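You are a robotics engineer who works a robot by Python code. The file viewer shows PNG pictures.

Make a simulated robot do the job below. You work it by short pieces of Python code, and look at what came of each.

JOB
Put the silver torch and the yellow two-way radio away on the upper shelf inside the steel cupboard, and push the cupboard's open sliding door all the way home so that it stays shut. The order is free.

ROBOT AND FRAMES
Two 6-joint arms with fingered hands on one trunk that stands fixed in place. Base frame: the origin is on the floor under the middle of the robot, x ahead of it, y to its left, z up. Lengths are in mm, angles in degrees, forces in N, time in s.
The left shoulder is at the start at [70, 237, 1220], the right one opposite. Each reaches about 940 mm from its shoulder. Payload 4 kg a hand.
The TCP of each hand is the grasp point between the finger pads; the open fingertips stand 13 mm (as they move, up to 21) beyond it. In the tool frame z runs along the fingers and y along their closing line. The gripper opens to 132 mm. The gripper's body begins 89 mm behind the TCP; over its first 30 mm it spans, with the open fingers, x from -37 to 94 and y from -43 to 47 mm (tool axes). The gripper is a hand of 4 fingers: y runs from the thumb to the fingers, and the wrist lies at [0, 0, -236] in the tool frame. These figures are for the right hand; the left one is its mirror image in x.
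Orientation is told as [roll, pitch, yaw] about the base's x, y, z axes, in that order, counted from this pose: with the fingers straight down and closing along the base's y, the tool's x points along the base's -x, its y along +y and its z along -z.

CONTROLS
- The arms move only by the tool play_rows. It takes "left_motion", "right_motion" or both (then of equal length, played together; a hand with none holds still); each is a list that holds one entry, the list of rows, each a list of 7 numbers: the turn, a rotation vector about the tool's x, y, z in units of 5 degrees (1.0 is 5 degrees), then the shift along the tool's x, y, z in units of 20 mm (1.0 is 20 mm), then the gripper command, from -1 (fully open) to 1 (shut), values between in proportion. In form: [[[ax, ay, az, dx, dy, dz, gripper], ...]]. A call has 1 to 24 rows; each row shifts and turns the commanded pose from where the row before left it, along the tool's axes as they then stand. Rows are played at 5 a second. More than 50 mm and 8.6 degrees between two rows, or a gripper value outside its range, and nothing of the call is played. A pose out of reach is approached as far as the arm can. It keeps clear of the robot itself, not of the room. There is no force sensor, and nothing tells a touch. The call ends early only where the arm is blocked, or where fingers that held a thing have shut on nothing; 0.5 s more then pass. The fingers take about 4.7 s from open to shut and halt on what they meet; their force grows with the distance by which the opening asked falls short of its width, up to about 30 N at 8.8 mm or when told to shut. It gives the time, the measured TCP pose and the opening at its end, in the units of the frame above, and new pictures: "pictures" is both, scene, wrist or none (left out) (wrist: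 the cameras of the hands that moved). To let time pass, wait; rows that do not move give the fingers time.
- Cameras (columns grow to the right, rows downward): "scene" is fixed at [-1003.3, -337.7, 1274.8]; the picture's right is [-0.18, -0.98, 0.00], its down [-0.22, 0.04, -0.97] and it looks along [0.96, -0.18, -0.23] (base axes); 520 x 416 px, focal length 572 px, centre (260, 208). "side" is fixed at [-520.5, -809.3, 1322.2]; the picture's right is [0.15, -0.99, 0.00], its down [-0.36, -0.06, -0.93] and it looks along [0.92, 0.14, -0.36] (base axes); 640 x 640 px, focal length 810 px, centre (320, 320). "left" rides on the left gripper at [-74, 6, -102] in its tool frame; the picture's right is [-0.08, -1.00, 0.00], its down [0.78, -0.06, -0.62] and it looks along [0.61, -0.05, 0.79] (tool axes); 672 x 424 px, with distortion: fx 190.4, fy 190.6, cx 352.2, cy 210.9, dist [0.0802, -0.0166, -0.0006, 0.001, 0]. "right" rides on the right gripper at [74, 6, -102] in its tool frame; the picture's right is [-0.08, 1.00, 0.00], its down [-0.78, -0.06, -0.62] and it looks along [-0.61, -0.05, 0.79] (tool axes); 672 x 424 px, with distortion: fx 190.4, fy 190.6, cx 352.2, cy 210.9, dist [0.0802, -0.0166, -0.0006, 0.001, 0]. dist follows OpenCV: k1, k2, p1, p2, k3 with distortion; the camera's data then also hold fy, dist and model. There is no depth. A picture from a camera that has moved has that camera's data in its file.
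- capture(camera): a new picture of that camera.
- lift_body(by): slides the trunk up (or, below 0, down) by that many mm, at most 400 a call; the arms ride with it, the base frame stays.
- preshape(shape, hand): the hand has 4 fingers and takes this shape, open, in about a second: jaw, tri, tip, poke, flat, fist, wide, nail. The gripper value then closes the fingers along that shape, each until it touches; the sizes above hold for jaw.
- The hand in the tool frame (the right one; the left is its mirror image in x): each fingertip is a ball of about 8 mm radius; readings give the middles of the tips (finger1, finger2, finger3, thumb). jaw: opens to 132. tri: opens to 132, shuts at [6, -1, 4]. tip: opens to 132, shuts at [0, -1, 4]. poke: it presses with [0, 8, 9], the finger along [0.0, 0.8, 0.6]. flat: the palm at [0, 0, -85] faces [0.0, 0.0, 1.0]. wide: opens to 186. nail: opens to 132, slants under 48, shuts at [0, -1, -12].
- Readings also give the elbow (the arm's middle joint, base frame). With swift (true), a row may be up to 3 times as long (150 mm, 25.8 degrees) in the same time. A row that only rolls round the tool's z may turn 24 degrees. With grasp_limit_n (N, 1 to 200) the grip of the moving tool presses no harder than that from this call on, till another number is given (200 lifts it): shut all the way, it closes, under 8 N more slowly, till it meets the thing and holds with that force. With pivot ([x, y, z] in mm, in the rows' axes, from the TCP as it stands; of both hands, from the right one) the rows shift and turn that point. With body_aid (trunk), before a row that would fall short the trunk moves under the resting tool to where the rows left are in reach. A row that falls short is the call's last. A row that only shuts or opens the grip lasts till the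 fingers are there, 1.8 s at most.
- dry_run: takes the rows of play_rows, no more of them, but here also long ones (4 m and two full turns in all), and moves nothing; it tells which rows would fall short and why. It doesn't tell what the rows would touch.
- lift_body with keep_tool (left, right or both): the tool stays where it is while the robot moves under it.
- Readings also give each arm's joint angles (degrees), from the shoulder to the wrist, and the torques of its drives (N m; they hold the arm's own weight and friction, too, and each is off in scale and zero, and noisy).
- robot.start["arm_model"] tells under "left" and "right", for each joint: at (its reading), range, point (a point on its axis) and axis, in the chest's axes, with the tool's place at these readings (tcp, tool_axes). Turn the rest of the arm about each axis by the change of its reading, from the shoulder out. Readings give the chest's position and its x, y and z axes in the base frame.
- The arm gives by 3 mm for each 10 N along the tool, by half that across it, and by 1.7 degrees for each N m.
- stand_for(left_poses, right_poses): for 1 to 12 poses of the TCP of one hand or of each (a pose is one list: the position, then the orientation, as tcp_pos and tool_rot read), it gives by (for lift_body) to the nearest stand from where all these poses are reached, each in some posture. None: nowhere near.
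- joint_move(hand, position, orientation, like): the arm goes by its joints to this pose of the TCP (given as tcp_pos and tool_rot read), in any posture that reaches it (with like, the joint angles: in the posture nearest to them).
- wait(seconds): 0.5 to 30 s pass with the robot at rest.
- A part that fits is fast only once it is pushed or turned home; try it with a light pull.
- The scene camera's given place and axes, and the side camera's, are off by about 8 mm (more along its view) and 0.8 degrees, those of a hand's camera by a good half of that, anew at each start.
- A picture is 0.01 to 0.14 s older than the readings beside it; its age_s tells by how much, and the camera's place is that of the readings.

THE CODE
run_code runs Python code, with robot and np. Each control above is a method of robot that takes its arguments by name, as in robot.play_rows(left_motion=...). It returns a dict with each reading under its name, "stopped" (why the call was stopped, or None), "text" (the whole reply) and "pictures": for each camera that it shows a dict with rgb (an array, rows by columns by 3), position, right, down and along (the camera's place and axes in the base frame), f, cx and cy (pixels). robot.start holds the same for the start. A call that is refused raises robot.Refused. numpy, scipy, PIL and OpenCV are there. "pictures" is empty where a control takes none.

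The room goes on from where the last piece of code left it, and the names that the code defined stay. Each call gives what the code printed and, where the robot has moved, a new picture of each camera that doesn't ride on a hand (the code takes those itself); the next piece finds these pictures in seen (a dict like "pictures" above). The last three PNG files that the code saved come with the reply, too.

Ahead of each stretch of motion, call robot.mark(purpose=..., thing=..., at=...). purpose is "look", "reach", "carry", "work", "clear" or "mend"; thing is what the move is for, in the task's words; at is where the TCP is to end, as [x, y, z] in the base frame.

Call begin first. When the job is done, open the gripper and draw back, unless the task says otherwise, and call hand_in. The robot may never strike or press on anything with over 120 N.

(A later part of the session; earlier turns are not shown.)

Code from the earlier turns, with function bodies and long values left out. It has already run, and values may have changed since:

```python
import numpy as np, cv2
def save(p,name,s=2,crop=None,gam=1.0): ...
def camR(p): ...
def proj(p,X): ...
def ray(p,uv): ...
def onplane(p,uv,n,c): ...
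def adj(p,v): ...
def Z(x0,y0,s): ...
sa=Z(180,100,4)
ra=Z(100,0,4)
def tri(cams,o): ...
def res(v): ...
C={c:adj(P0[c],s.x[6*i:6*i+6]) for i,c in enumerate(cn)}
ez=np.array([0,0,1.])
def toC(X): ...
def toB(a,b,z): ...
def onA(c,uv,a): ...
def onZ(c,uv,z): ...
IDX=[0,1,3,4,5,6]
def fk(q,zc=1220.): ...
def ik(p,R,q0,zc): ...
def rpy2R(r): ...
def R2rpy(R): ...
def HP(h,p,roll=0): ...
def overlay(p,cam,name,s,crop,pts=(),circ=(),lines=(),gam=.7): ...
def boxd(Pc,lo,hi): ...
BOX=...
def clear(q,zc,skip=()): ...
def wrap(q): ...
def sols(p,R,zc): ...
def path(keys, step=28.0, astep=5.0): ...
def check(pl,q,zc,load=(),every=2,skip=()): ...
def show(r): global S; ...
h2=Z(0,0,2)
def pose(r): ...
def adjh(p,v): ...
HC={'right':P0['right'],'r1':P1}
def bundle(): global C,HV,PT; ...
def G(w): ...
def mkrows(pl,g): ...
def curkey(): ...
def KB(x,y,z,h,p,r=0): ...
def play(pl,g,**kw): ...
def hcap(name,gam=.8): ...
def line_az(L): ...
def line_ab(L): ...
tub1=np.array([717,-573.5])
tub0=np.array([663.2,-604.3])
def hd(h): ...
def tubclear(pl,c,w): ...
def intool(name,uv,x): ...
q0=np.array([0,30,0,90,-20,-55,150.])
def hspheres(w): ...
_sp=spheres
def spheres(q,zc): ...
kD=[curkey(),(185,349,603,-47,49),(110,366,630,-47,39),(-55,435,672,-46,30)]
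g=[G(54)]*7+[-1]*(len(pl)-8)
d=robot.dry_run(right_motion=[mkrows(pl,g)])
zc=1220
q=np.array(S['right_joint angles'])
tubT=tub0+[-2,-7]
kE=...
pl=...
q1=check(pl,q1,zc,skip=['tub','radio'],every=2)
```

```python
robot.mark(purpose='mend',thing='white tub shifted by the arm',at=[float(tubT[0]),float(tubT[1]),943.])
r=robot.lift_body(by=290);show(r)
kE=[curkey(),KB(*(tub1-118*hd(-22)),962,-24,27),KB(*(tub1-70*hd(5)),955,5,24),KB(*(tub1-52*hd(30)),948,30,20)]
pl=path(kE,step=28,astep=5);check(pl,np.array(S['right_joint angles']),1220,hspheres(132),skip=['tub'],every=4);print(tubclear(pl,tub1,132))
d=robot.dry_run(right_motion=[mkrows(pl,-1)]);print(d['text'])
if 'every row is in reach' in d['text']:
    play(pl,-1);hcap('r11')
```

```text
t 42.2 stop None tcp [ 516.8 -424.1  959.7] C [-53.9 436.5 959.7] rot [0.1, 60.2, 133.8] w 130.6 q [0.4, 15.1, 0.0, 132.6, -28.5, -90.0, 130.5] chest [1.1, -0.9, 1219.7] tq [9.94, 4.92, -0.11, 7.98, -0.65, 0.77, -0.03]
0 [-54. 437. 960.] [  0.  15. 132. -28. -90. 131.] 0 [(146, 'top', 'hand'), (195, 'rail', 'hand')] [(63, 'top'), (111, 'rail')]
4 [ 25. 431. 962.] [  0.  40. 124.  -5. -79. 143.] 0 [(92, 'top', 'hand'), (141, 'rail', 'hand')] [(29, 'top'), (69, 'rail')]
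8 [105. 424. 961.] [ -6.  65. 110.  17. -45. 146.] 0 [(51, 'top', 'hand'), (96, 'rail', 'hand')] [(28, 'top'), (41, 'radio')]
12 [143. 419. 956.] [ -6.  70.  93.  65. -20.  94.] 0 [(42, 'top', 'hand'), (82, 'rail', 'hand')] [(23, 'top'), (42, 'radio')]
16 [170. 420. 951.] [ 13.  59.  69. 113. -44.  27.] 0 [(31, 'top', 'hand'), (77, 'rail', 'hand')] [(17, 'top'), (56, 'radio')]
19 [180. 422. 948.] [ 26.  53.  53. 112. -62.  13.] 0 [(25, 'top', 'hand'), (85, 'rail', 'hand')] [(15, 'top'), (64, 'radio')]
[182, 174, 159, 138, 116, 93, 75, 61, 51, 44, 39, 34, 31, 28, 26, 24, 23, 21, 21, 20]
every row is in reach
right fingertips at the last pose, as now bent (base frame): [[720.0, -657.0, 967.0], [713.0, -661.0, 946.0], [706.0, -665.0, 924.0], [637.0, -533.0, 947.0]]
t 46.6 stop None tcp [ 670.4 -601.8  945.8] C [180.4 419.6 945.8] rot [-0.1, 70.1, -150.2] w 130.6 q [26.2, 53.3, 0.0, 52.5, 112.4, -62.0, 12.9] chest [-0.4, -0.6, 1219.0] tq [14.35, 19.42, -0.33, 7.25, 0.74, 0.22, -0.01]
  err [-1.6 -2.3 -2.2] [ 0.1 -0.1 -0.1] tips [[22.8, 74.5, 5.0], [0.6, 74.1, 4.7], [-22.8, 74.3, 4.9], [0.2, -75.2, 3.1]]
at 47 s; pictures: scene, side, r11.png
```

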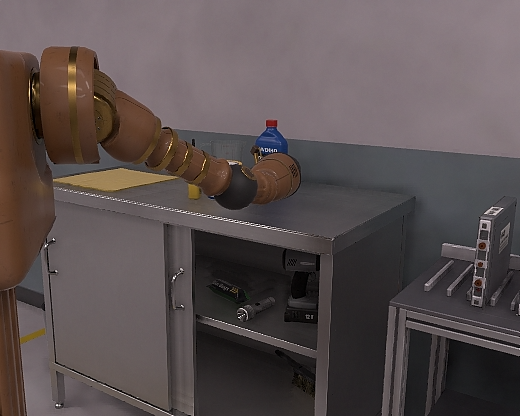

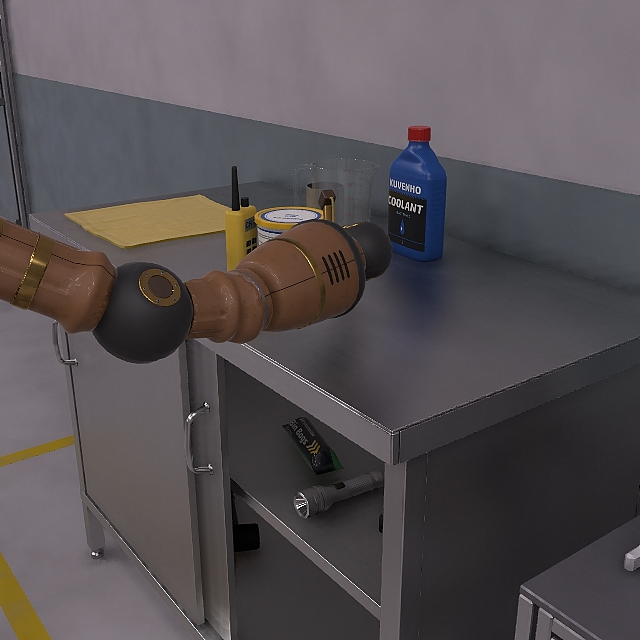

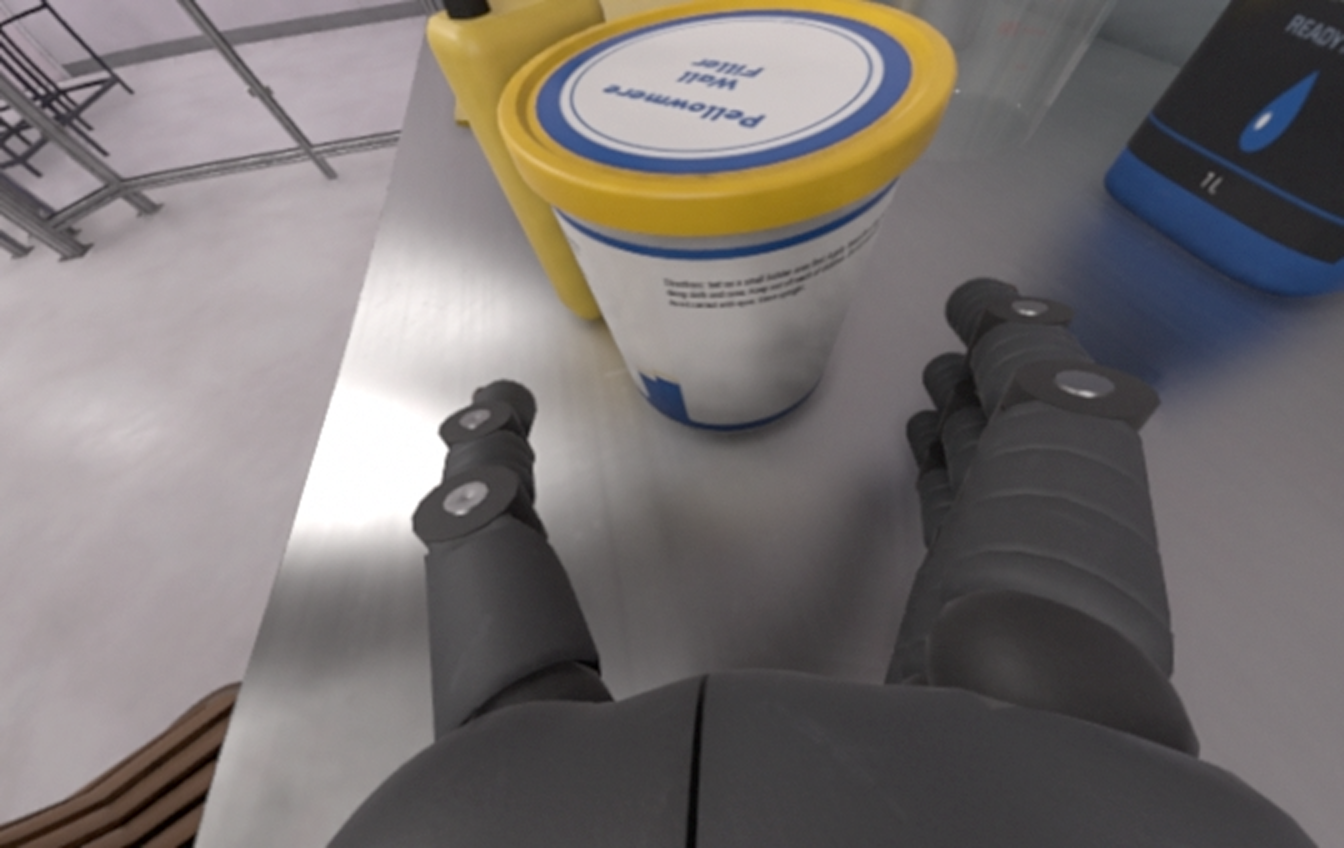

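```python
def circ(name,uvs,z):
    Pp=np.array([onplane(C[name],h2(*u),ez,z)[:2] for u in uvs]);A=np.c_[2*Pp,np.ones(len(Pp))];x=np.linalg.lstsq(A,(Pp**2).sum(1),rcond=None)[0]
    return x[:2],np.sqrt(x[2]+x[:2]@x[:2])
c1,rr=circ('r11',[(536,108),(690,174),(911,62),(765,10),(600,160),(850,133),(620,42)],1009);print(c1,rr)
print(circ('r11',[(648,400),(690,428),(735,432),(785,414),(820,383)],897))
if np.linalg.norm(c1-tub1)<6:
    tub1=(c1+tub1)/2
    pl=path([curkey(),KB(*(tub1-3*hd(30)),945,30,19)],step=14)
    if play(pl,-1):
        p=pose(S);play([p,p],1)
    hcap('r12')
```

```text
[ 722.4 -575.3] 46.299337114074824
(array([ 729.9, -570.5]), np.float64(50.75999814996494))
t 48.2 stop None tcp [ 720.4 -574.   947.9] C [196.  474.6 947.9] rot [-0.3, 70.8, -150.0] w 130.6 q [35.8, 46.6, 0.0, 46.2, 103.2, -63.0, 13.0] chest [0.4, 0.6, 1219.7] tq [16.68, 15.98, -0.01, 8.4, 0.71, 0.27, 0.07]
  err [3.3 1.9 2.9] [-0.   0.2  0.3] tips [[22.8, 74.5, 5.0], [0.6, 74.1, 4.7], [-22.8, 74.3, 4.9], [0.2, -75.2, 3.1]]
t 50.7 stop None tcp [ 720.  -573.5  946.1] C [195.4 474.7 946.1] rot [-0.4, 70.7, -150.3] w 96.3 q [35.7, 46.6, 0.0, 46.4, 103.2, -62.8, 13.1] chest [0.6, 0.9, 1219.5] tq [16.46, 16.59, -0.11, 7.69, 0.55, -0.09, -0.01]
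  err [-0.4  0.5 -1.8] [-0.   0.1 -0.2] tips [[22.5, 59.0, 6.1], [-0.4, 57.5, 4.8], [-22.7, 55.8, 6.0], [0.6, -54.7, 3.3]]
at 51 s; pictures: scene, side, r12.png
```

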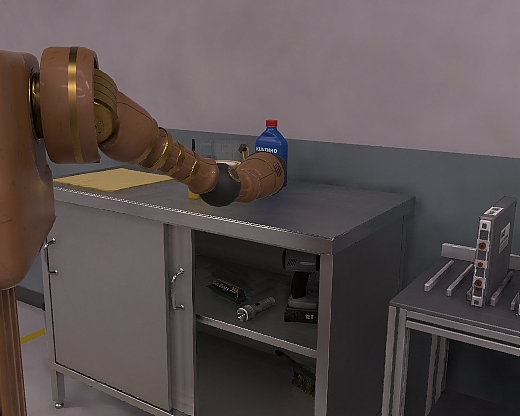

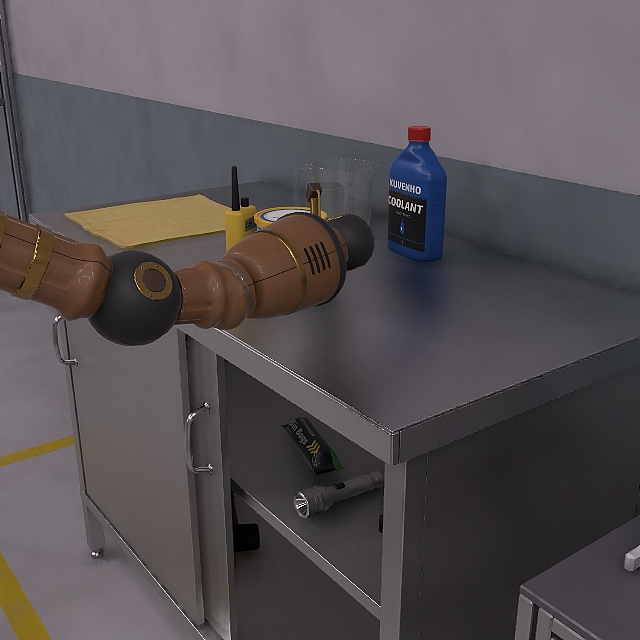

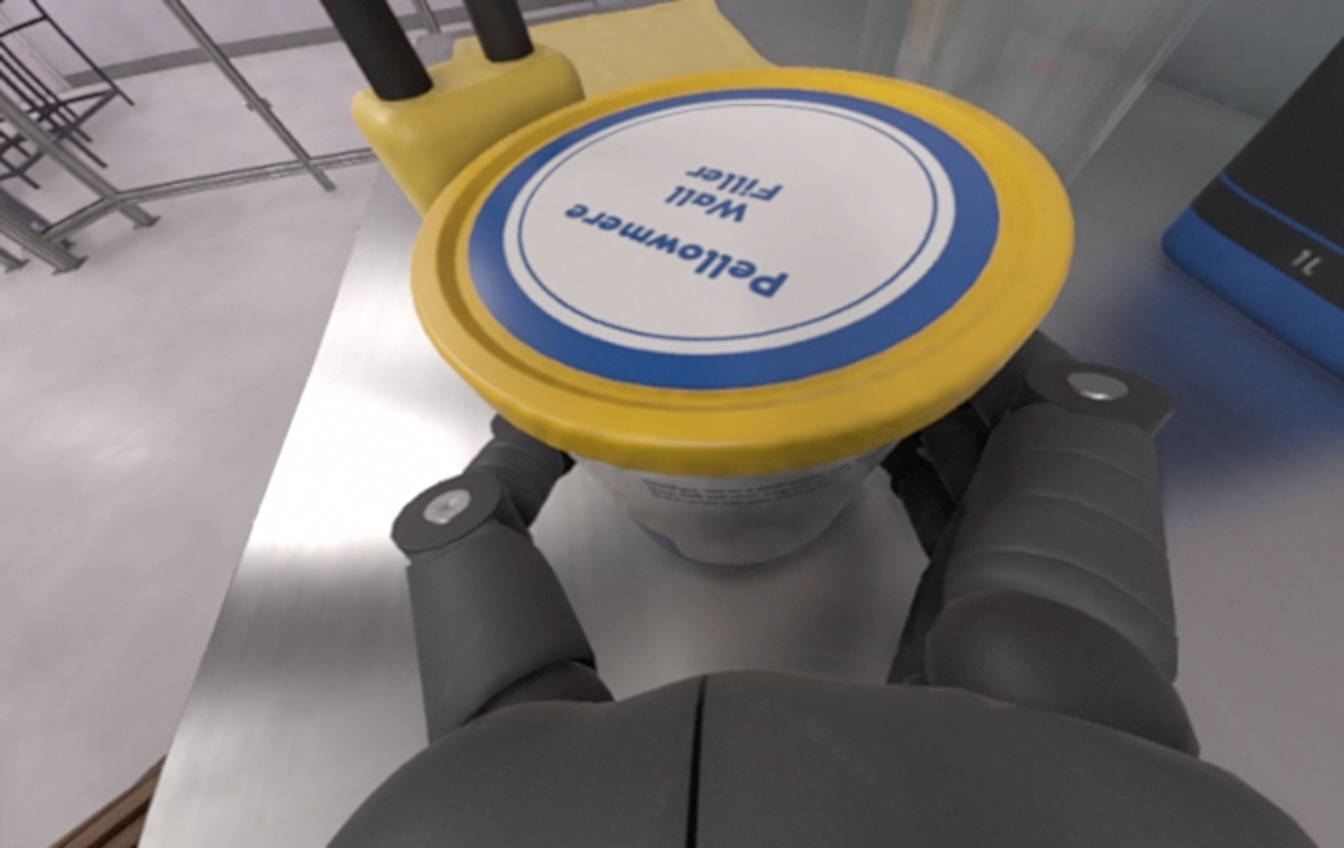

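```python
def ang(c,u,v): d=onplane(c,v,ez,1009)-onplane(c,u,ez,1009);return np.degrees(np.arctan2(d[1],d[0]))
print(ang(C['side'],sa(495,520),sa(420,491)),ang(C['right'],ra(915,1022),ra(983,1056)),ang(C['r12'],h2(785,288),h2(567,212)))
k=curkey();z0=k[2]
pl=path([k,KB(713,-578,z0+7,27,k[4]),KB(*(tubT+[6,3]),z0+7,-9,k[4]),KB(*tubT,z0-0.5,-13,k[4])],step=20,astep=3.8)
d=robot.dry_run(right_motion=[mkrows(pl,1)]);print(d['text'])
if 'every row is in reach' in d['text']:
    play(pl,1);hcap('r13')
```

```text
42.93405107373192 46.39386888141379 85.3587920776347
every row is in reach
right fingertips at the last pose, as now bent (base frame): [[660.0, -671.0, 966.0], [652.0, -668.0, 944.0], [645.0, -665.0, 922.0], [676.0, -559.0, 945.0]]
t 54.0 stop None tcp [ 659.3 -610.4  947.5] C [178.6 405.7 947.5] rot [-0.3, 71.0, 167.2] w 94.7 q [-0.8, 59.7, 0.0, 92.1, 24.3, -23.9, 127.9] chest [0.5, 0.5, 1219.6] tq [13.69, 19.47, 0.11, 6.98, -0.36, 1.52, -0.01]
  err [-1.9  0.9  1.9] [ 0.  -0.3  0.5] tips [[22.5, 59.0, 6.1], [-0.4, 57.5, 4.8], [-22.7, 55.8, 6.0], [0.6, -54.7, 3.3]]
at 54 s; pictures: scene, side, r13.png
```

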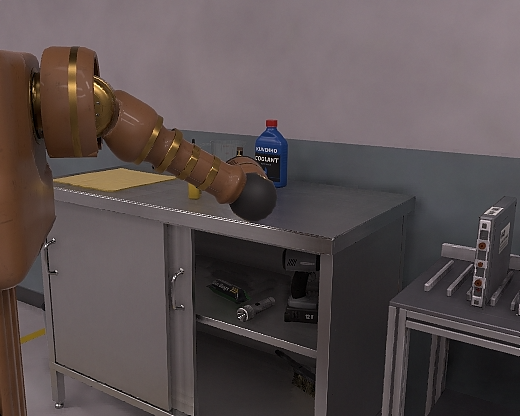

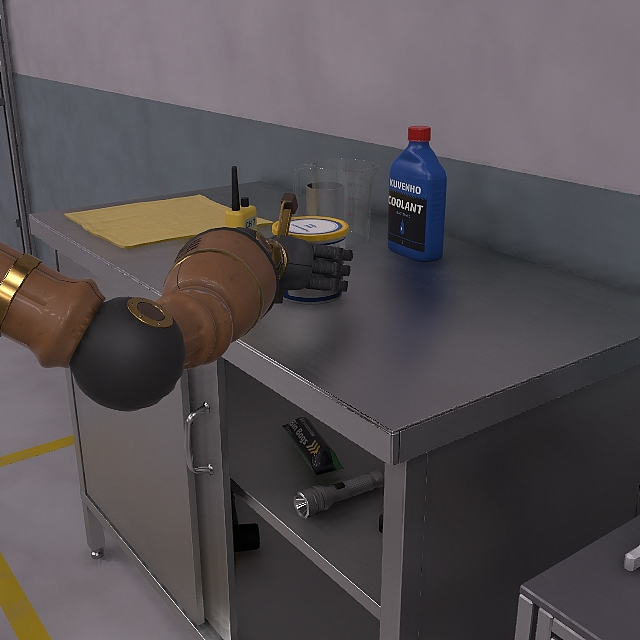

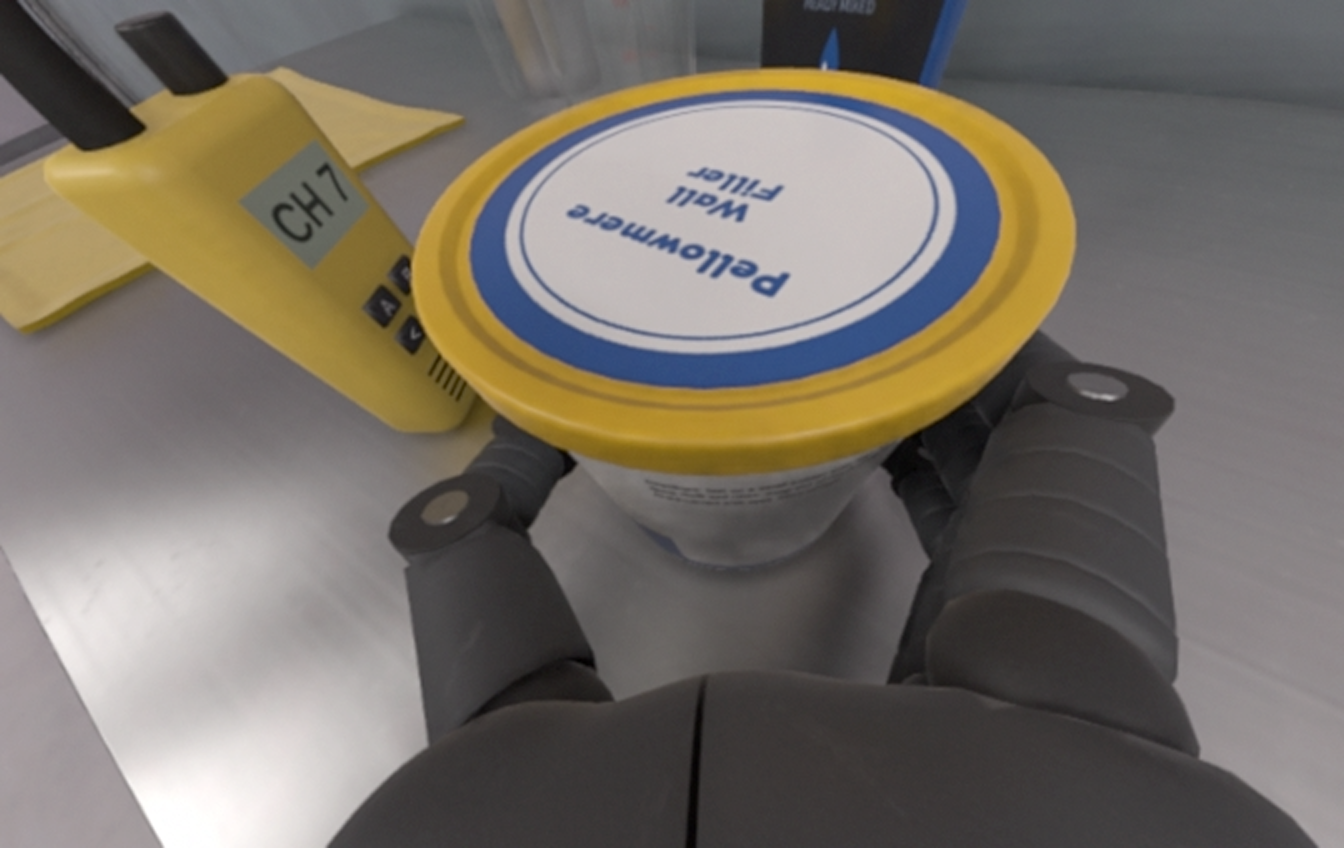

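```python
p,R=pose(S)
play([(p,R),(p-[0,0,2.5],R),(p-[0,0,2.5],R)],[1,-1])
robot.mark(purpose='reach',thing='yellow two-way radio',at=[737,-487,982])
k=curkey()
pl=path([k,KB(606,-586,955,-26,24),KB(592,-510,972,-27,27),KB(672,-466,988,-18,30)],step=26,astep=4.5)
check(pl,np.array(S['right_joint angles']),1220,hspheres(132),skip=['tub'],every=3);print(tubclear(pl,tubT,132),tubclear(pl,tubT,70))
g=[-1]*5+[G(72)]*(len(pl)-6)
d=robot.dry_run(right_motion=[mkrows(pl,g)]);print(d['text'])
if 'every row is in reach' in d['text'] and S['right_grip_width']>125:
    play(pl,g);hcap('r14')
    save(robot.capture(camera='side')['pictures']['side'],'side_a.png',4,crop=(180,100,540,400),gam=.8)
```

```text
t 56.1 stop None tcp [ 657.  -612.2  944.7] C [178.2 402.8 944.7] rot [-0.3, 71.0, 166.5] w 131.8 q [-1.2, 59.7, 0.0, 92.3, 22.4, -24.1, 129.9] chest [0.6, 0.4, 1218.7] tq [10.97, 18.94, -0.06, 5.7, -0.32, 0.8, 0.06]
  err [-2.3 -1.8 -0.3] [ 0.   0.  -0.7] tips [[23.2, 74.1, 5.8], [0.1, 74.1, 4.9], [-23.9, 74.0, 6.1], [-0.2, -76.9, 4.2]]
0 [178. 403. 945.] [ -1.  60.  92.  22. -24. 130.] 0 [(19, 'top', 'hand'), (59, 'rail', 'hand')] [(11, 'top'), (41, 'radio')]
3 [157. 388. 948.] [ -6.  63. 100.   9. -36. 149.] 0 [(28, 'top', 'hand'), (68, 'rail', 'hand')] [(15, 'top'), (51, 'radio')]
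6 [ 93. 396. 961.] [-11.  67. 115.   7. -54. 160.] 0 [(53, 'top', 'hand'), (101, 'rail', 'hand')] [(29, 'top'), (57, 'radio')]
9 [ 61. 452. 978.] [  2.  49. 119.   8. -68. 139.] 0 [(85, 'top', 'hand'), (121, 'radio', 'cam')] [(45, 'top'), (66, 'radio')]
12 [ 81. 510. 987.] [ 14.  38. 111.  12. -68. 122.] 0 [(72, 'radio', 'cam'), (88, 'top', 'hand')] [(55, 'radio'), (55, 'top')]
13 [ 85. 517. 988.] [ 15.  37. 110.  13. -67. 119.] 0 [(65, 'radio', 'cam'), (88, 'top', 'hand')] [(50, 'radio'), (56, 'top')]
[5, 5, 6, 10, 19, 26, 28, 31, 26, 16, 7, 2, 2, 3] [-21, -22, -22, -18, -5, 4, 13, 24, 26, 24, 25, 28, 31, 31]
every row is in reach
right fingertips at the last pose, as now bent (base frame): [[667.0, -541.0, 1003.0], [656.0, -537.0, 984.0], [646.0, -534.0, 964.0], [700.0, -394.0, 984.0]]
t 59.3 stop None tcp [ 673.7 -465.2  986.8] C [ 86.1 518.5 986.8] rot [0.6, 59.9, 162.9] w 71.4 q [15.4, 37.4, 0.0, 109.4, 13.8, -67.3, 118.6] chest [0.5, 0.3, 1218.7] tq [13.84, 12.19, -0.2, 7.88, -0.43, 0.83, 0.06]
  err [ 1.7  0.8 -1.2] [-0.3  0.2  0.4] tips [[24.0, 43.6, 4.3], [0.5, 43.9, 5.5], [-23.7, 44.1, 5.0], [0.1, -44.8, 3.7]]
at 59 s; pictures: scene, side, r14.png, side_a.png
```

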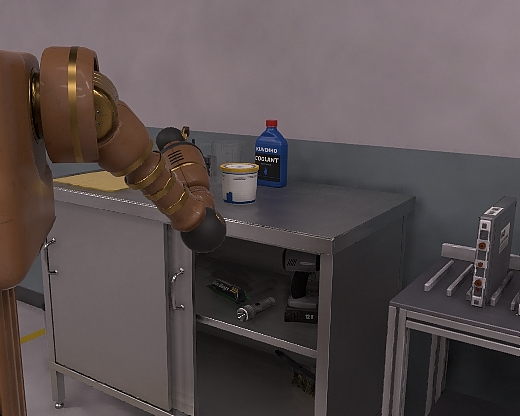

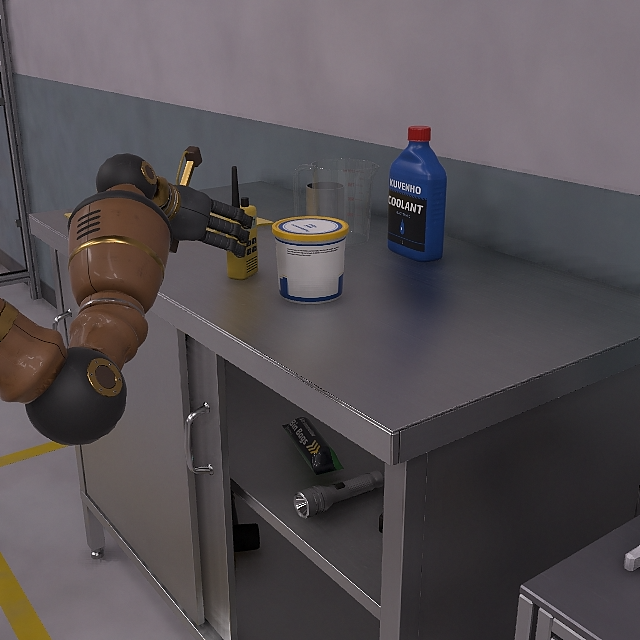

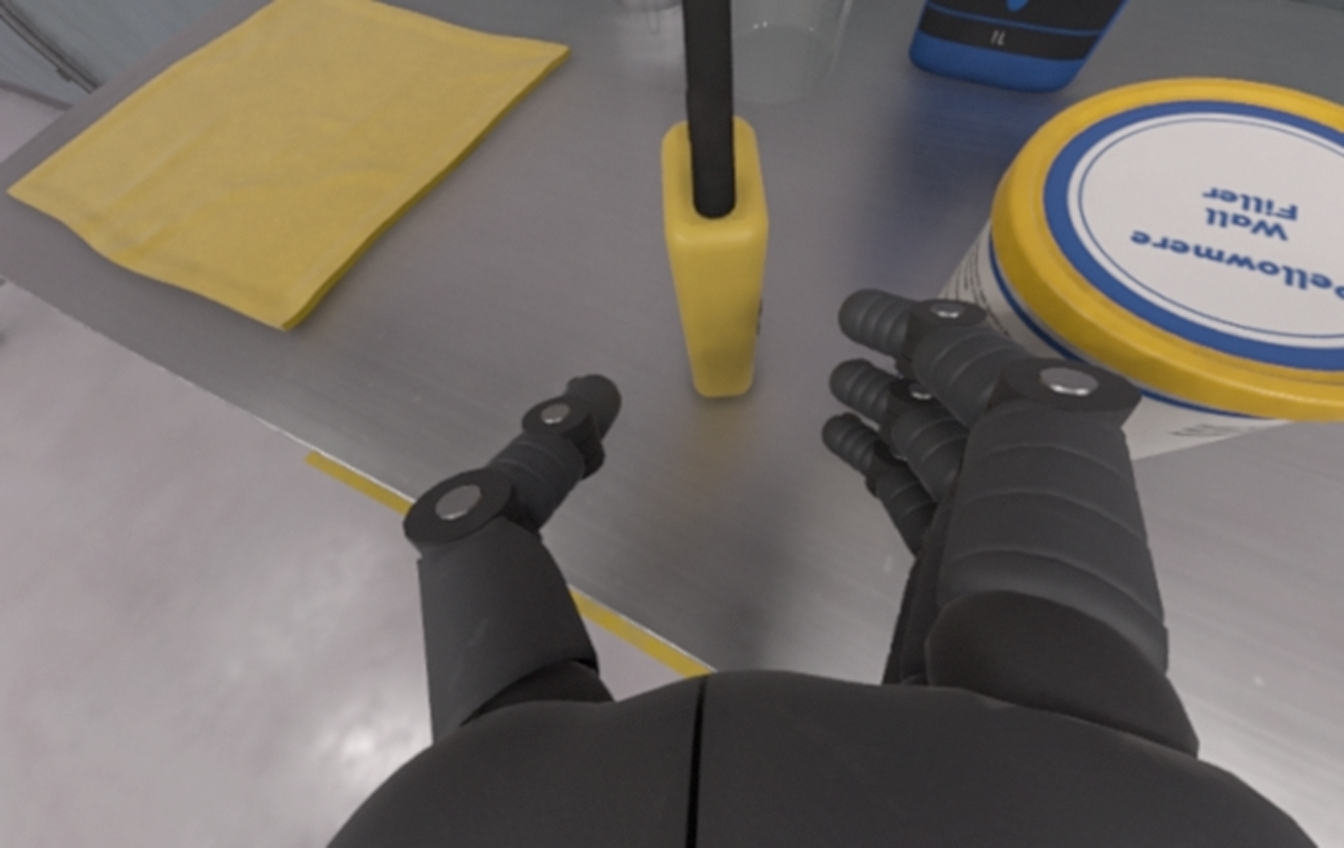

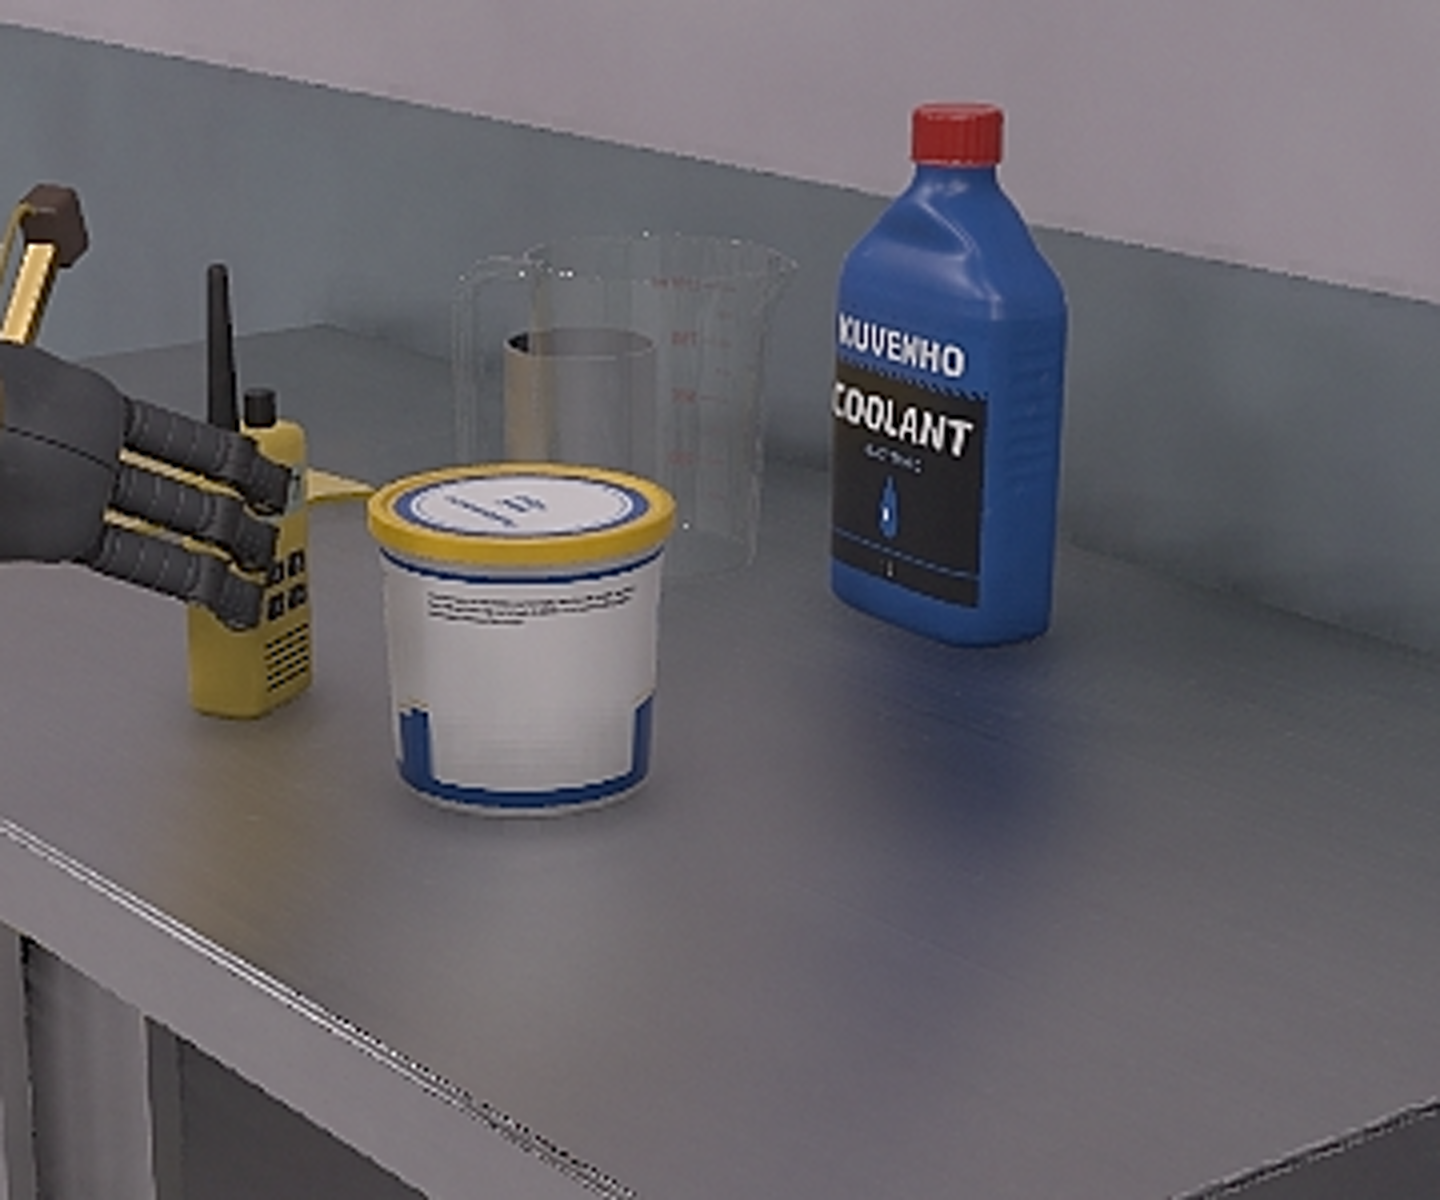

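```python
print('tub',onplane(C['side'],sa(523,501),ez,1009)-onplane(C['side'],sa(496,497),ez,1009))
ab=tri(C,dict(r14=h2(714,203),r13=h2(108,132),r12=h2(402,88)));kb=tri(C,dict(r13=h2(200,82),r12=h2(508,52),side=sa(260,422)));print(ab,kb)
cs=[onplane(C['r14'],h2(*u),ez,ab[2]-3) for u in [(666,238),(769,236),(662,126),(753,120)]];print(np.array(cs))
rc=np.mean(cs,0);dd=(cs[2]+cs[3]-cs[0]-cs[1])/2;hr=np.degrees(np.arctan2(dd[1],dd[0]));print(rc,hr,np.linalg.norm(dd),np.linalg.norm(cs[0]-cs[1]))
u=np.r_[hd(hr),0];n=np.r_[hd(hr-90),0]
for nm,c,uv in [('A top near','r13',h2(364,306)),('A top far','r13',h2(384,285)),('disp top near','r13',h2(240,201)),('disp top far','r13',h2(316,141)),('disp bot near','r13',h2(312,268)),('A top','side',sa(275,563)),('B top','side',sa(296,552)),('disp','side',sa(283,470))]:
    X=onplane(C[c],uv,n,n@rc+16);print(nm,round((X-rc)@u,1),round(X[2],1))
```

```text
tub [ -4.5 -11.1   0. ]
[ 726.3 -482.9 1014.4] [ 753.3 -492.7 1014.5]
[[ 722.  -464.7 1011.4]
 [ 709.8 -494.2 1011.4]
 [ 771.5 -478.9 1011.4]
 [ 760.1 -509.  1011.4]]
[ 740.8 -486.7 1011.4] -16.201627966655096 51.924329000930264 31.958905783999448
A top near -11.8 962.2
A top far 0.8 961.2
disp top near -14.5 998.6
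disp top far 20.4 998.4
disp bot near -14.7 979.0
A top -3.2 960.9
B top 14.2 961.1
disp 6.0 997.5
at 59 s; pictures: none, as the robot has not moved
```

```python
pl=path([curkey(),KB(736,-486.2,990,-17.5,34)],step=15,astep=2)
play(pl,G(48));hcap('r15')
save(robot.capture(camera='side')['pictures']['side'],'o.png',7,crop=(170,140,330,300),gam=.8)
```

```text
t 61.2 stop None tcp [ 735.4 -486.5  990.6] C [144.7 547.1 990.6] rot [-0.5, 56.3, 162.1] w 47.8 q [28.1, 31.7, 0.0, 94.1, 15.3, -67.9, 108.4] chest [1.0, 0.8, 1218.7] tq [17.14, 10.83, -0.12, 8.41, -0.37, 0.81, 0.05]
  err [-0.6 -0.3  0.6] [ 0.2 -0.4  0. ] tips [[22.4, 32.1, 5.2], [0.9, 32.4, 5.1], [-22.5, 32.3, 5.2], [-0.4, -33.4, 4.1]]
at 61 s; pictures: scene, side, r15.png, o.png
```

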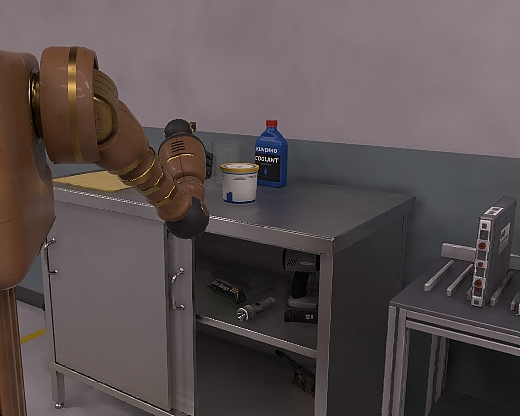

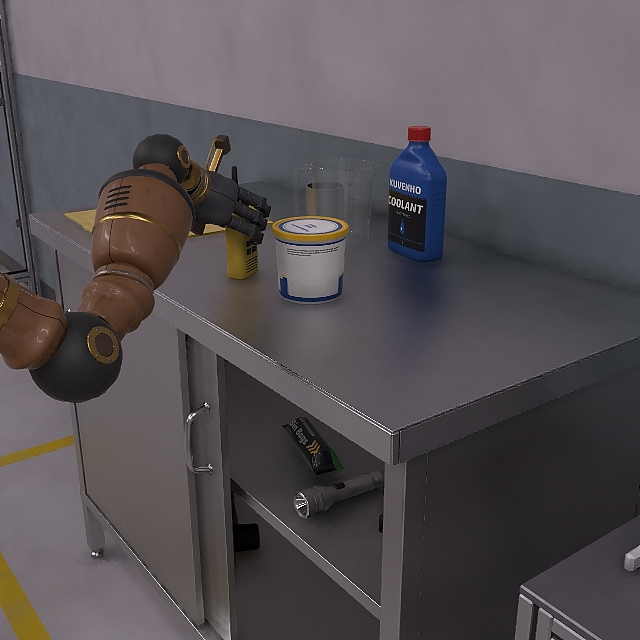

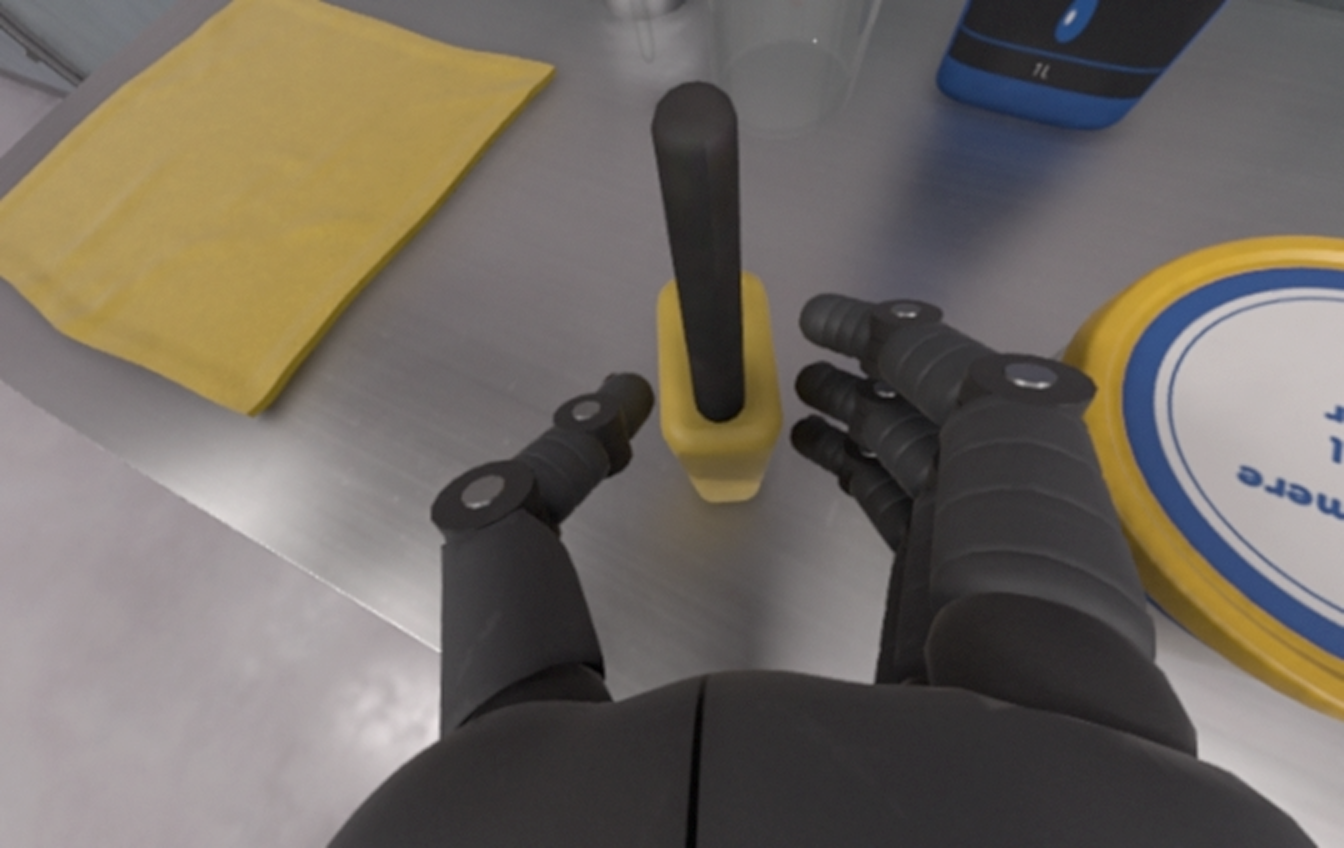

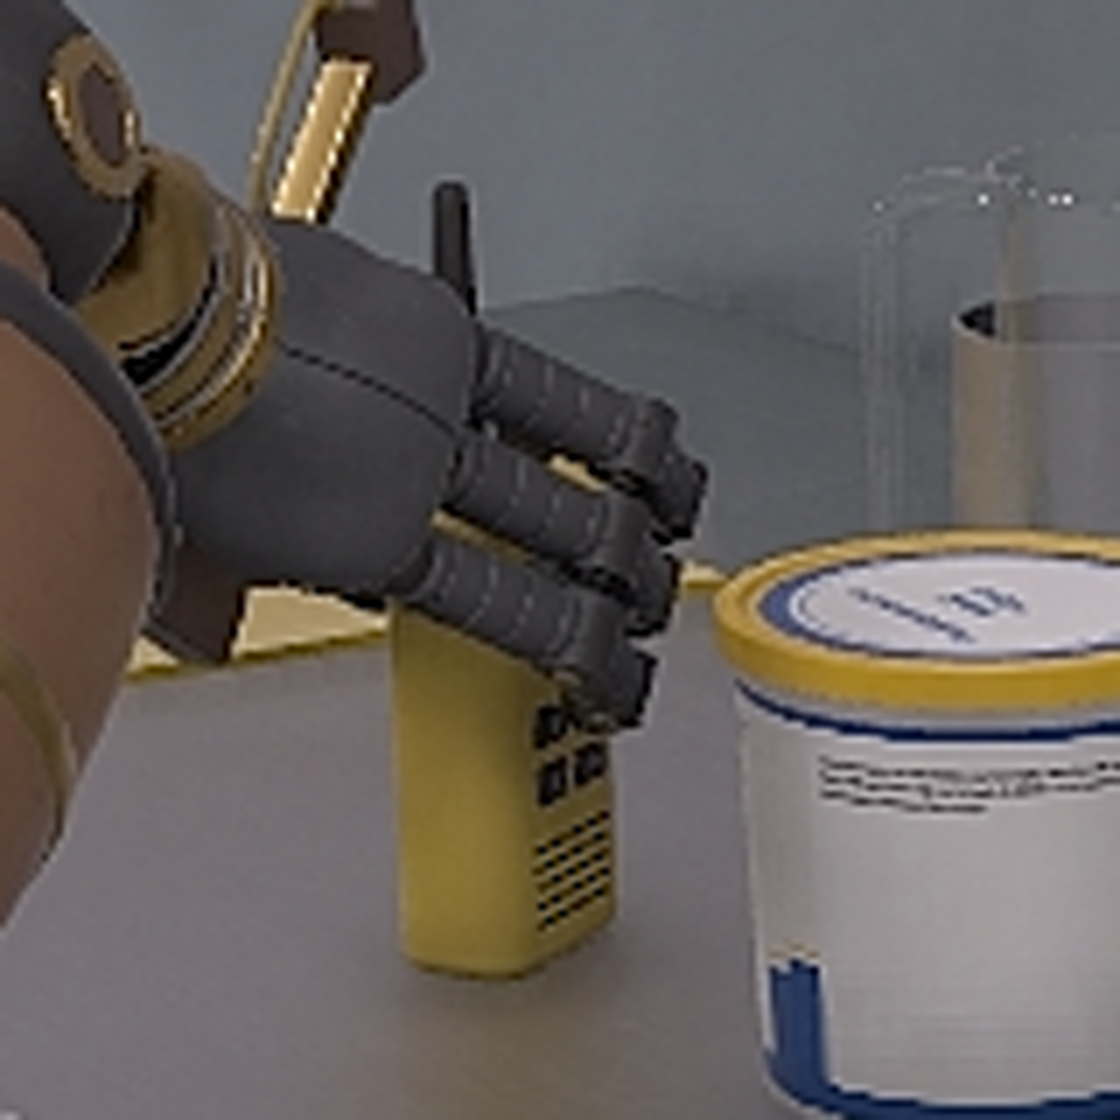

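```python
p=pose(S);play([p,p],1);hcap('r16')
k=curkey();print(np.array(k));RP=k[4];ZR=k[2]
rl=[tuple(HP(0,RP).T@np.array([d,0,z]))+(r,) for d,z,r in [(-7,-78,17),(15,-78,17),(15,10,17),(-10,88,5)]]
BOX['tub']=((124,345,900),(240,461,1014));BOX.pop('radio');BOX['torch']=((115,322,544),(290,372,591));BOX['bag']=((195,400,544),(295,600,595));BOX['shelf']=((88,20,520),(580,1180,544));BOX['top']=((0,0,857),(600,1200,897))
kF=[k,(132,546,1014,-19,RP),(-62,500,1005,-36,RP)]
q=check(path(kF),np.array(S['right_joint angles']),1220,rl)
for zc in (1020,950):
    print('zc',zc)
    for tgt in [(140,425,638,-32),(142,225,638,-62)]:
        kG=[(-62,500,1005+zc-1220,-36,RP),(-10,(tgt[1]+400)/2,672,(tgt[3]-45)/2,RP),(tgt[0]-15,tgt[1],655,tgt[3],RP),tgt+(RP,)]
        check(path(kG),q,zc,rl+hspheres(50),every=3);print()
```

```text
t 62.9 stop None tcp [ 735.9 -486.6  990.2] C [145.2 547.3 990.2] rot [-0.3, 55.8, 162.4] w 30.3 q [28.7, 31.3, 0.0, 93.7, 15.3, -68.5, 107.9] chest [0.7, 0.6, 1218.7] tq [18.59, 10.5, -0.15, 8.82, -0.32, 1.19, 0.1]
  err [ 0.5 -0.1 -0.4] [0.  0.5 0.1] tips [[23.3, 22.1, 4.6], [0.1, 22.0, 5.1], [-22.7, 21.6, 5.3], [-0.3, -22.4, 3.0]]
[145.2 547.3 990.2 -17.2  34.2   0.2]
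0 [145. 547. 990.] [ 29.  31.  93.  15. -68. 108.] 0 [(39, 'tub', 'hand'), (100, 'top', 'hand')] [(-2, 'top'), (58, 'rail')]
2 [ 134.  546. 1013.] [ 30.  31.  97.  14. -73. 110.] 0 [(60, 'tub', 'hand'), (123, 'top', 'hand')] [(21, 'top'), (65, 'tub')]
4 [  86.  538. 1014.] [ 25.  28. 107.   6. -81. 116.] 0 [(102, 'tub', 'hand'), (125, 'top', 'hand')] [(22, 'top'), (59, 'door')]
6 [  35.  526. 1012.] [ 20.  24. 117.  -2. -88. 119.] 0 [(141, 'top', 'hand'), (147, 'tub', 'hand')] [(20, 'top'), (57, 'door')]
8 [ -15.  513. 1009.] [ 16.  18. 125. -12. -94. 119.] 0 [(160, 'top', 'hand'), (194, 'tub', 'hand')] [(17, 'top'), (60, 'rail')]
10 [ -53.  502. 1006.] [ 13.  10. 131. -20. -96. 116.] 0 [(180, 'top', 'hand'), (228, 'rail', 'hand')] [(32, 'top'), (79, 'rail')]
11 [ -62.  500. 1005.] [ 12.   8. 133. -23. -96. 115.] 0 [(186, 'top', 'hand'), (233, 'rail', 'hand')] [(39, 'top'), (85, 'rail')]
zc 1020
0 [-62. 500. 805.] [ 12.   8. 133. -23. -96. 115.] 0 [(90, 'top', 'cam'), (133, 'rail', 'cam')] [(44, 'top'), (52, 'handle')]
3 [-58. 468. 760.] [  3.  17. 133. -18. -91. 126.] 0 [(81, 'top', 'cam'), (114, 'rail', 'cam')] [(61, 'handle'), (63, 'top')]
6 [-34. 423. 694.] [ -8.  31. 127. -12. -80. 142.] 0 [(64, 'top', 'cam'), (89, 'rail', 'cam')] [(72, 'handle'), (81, 'door')]
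9 [ 38. 417. 665.] [ -4.  38. 114.  -5. -69. 144.] 0 [(41, 'rail', 'cam'), (42, 'top', 'cam')] [(32, 'door'), (39, 'shelf')]
12 [120. 425. 657.] [  5.  39.  98.   3. -58. 135.] 0 [(38, 'rail', 'cam'), (42, 'door', 'hand')] [(4, 'door'), (18, 'shelf')]
14 [140. 425. 638.] [  8.  37.  92.   3. -53. 132.] 0 [(38, 'door', 'hand'), (58, 'rail', 'cam')] [(-1, 'shelf'), (9, 'door')]

0 [-62. 500. 805.] [ 12.   8. 133. -23. -96. 115.] 0 [(90, 'top', 'cam'), (133, 'rail', 'cam')] [(44, 'top'), (52, 'handle')]
3 [-60. 460. 770.] [  4.  17. 134. -19. -94. 126.] 0 [(83, 'top', 'cam'), (118, 'rail', 'cam')] [(65, 'top'), (68, 'handle')]
6 [-47. 398. 719.] [ -7.  31. 132. -14. -90. 145.] 0 [(72, 'top', 'cam'), (101, 'rail', 'cam')] [(71, 'top'), (90, 'rail')]
9 [-21. 333. 679.] [-17.  47. 127.  -9. -86. 165.] 0 [(62, 'top', 'cam'), (82, 'rail', 'cam')] [(90, 'top'), (93, 'shelf')]
12 [ 29. 272. 666.] [-22.  63. 119.   0. -80. 182.] 0 [(43, 'top', 'cam'), (48, 'rail', 'cam')] [(46, 'shelf'), (72, 'torch')]
15 [ 99. 231. 661.] [-17.  65. 106.   5. -73. 181.] 0 [(34, 'rail', 'cam'), (46, 'top', 'cam')] [(22, 'shelf'), (68, 'drill')]
18 [142. 225. 638.] [ -8.  56.  94.   1. -67. 170.] 0 [(55, 'top', 'fore'), (58, 'rail', 'cam')] [(-1, 'shelf'), (25, 'drill')]

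zc 950
0 [-62. 500. 735.] [ 12.   8. 133. -23. -96. 115.] 0 [(85, 'top', 'cam'), (115, 'rail', 'cam')] [(47, 'handle'), (75, 'top')]
3 [-51. 459. 709.] [  5.  22. 134. -14. -95. 128.] 0 [(76, 'top', 'cam'), (104, 'rail', 'cam')] [(62, 'handle'), (79, 'door')]
6 [ -6. 413. 671.] [ -4.  43. 128.  -2. -85. 147.] 0 [(55, 'top', 'cam'), (71, 'rail', 'cam')] [(65, 'door'), (70, 'handle')]
9 [ 72. 421. 663.] [  3.  46. 114.   6. -73. 142.] 0 [(32, 'rail', 'cam'), (44, 'top', 'cam')] [(18, 'door'), (24, 'shelf')]
12 [135. 425. 646.] [  9.  44. 101.   9. -64. 133.] 0 [(39, 'door', 'hand'), (50, 'rail', 'cam')] [(6, 'door'), (7, 'shelf')]
13 [140. 425. 638.] [ 10.  43.  99.   9. -62. 132.] 0 [(38, 'door', 'hand'), (58, 'rail', 'cam')] [(-1, 'shelf'), (9, 'door')]

0 [-62. 500. 735.] [ 12.   8. 133. -23. -96. 115.] 0 [(85, 'top', 'cam'), (115, 'rail', 'cam')] [(47, 'handle'), (75, 'top')]
3 [-59. 452. 717.] [  6.  20. 135. -17. -98. 127.] 0 [(83, 'top', 'cam'), (112, 'rail', 'cam')] [(72, 'handle'), (81, 'top')]
6 [-41. 378. 691.] [ -5.  44. 135.  -5. -98. 153.] 0 [(73, 'top', 'cam'), (98, 'rail', 'cam')] [(88, 'top'), (99, 'rail')]
9 [ -7. 308. 671.] [-22.  78. 131.  11. -89. 190.] 0 [(57, 'top', 'cam'), (73, 'rail', 'cam')] [(77, 'shelf'), (92, 'torch')]
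12 [ 52. 255. 665.] [-27.  90. 120.  18. -80. 201.] 12 [(38, 'rail', 'cam'), (46, 'top', 'cam')] [(31, 'shelf'), (69, 'torch')]
15 [123. 225. 656.] [-30.  95. 107.  23. -67. 201.] 0 [(32, 'top', 'fore'), (39, 'rail', 'cam')] [(17, 'shelf'), (43, 'drill')]
17 [142. 225. 638.] [-44. 110. 101.  26. -58. 218.] 0 [(11, 'top', 'fore'), (37, 'rail', 'fore')] [(-1, 'shelf'), (25, 'drill')]
at 63 s; pictures: scene, side, r16.png
```

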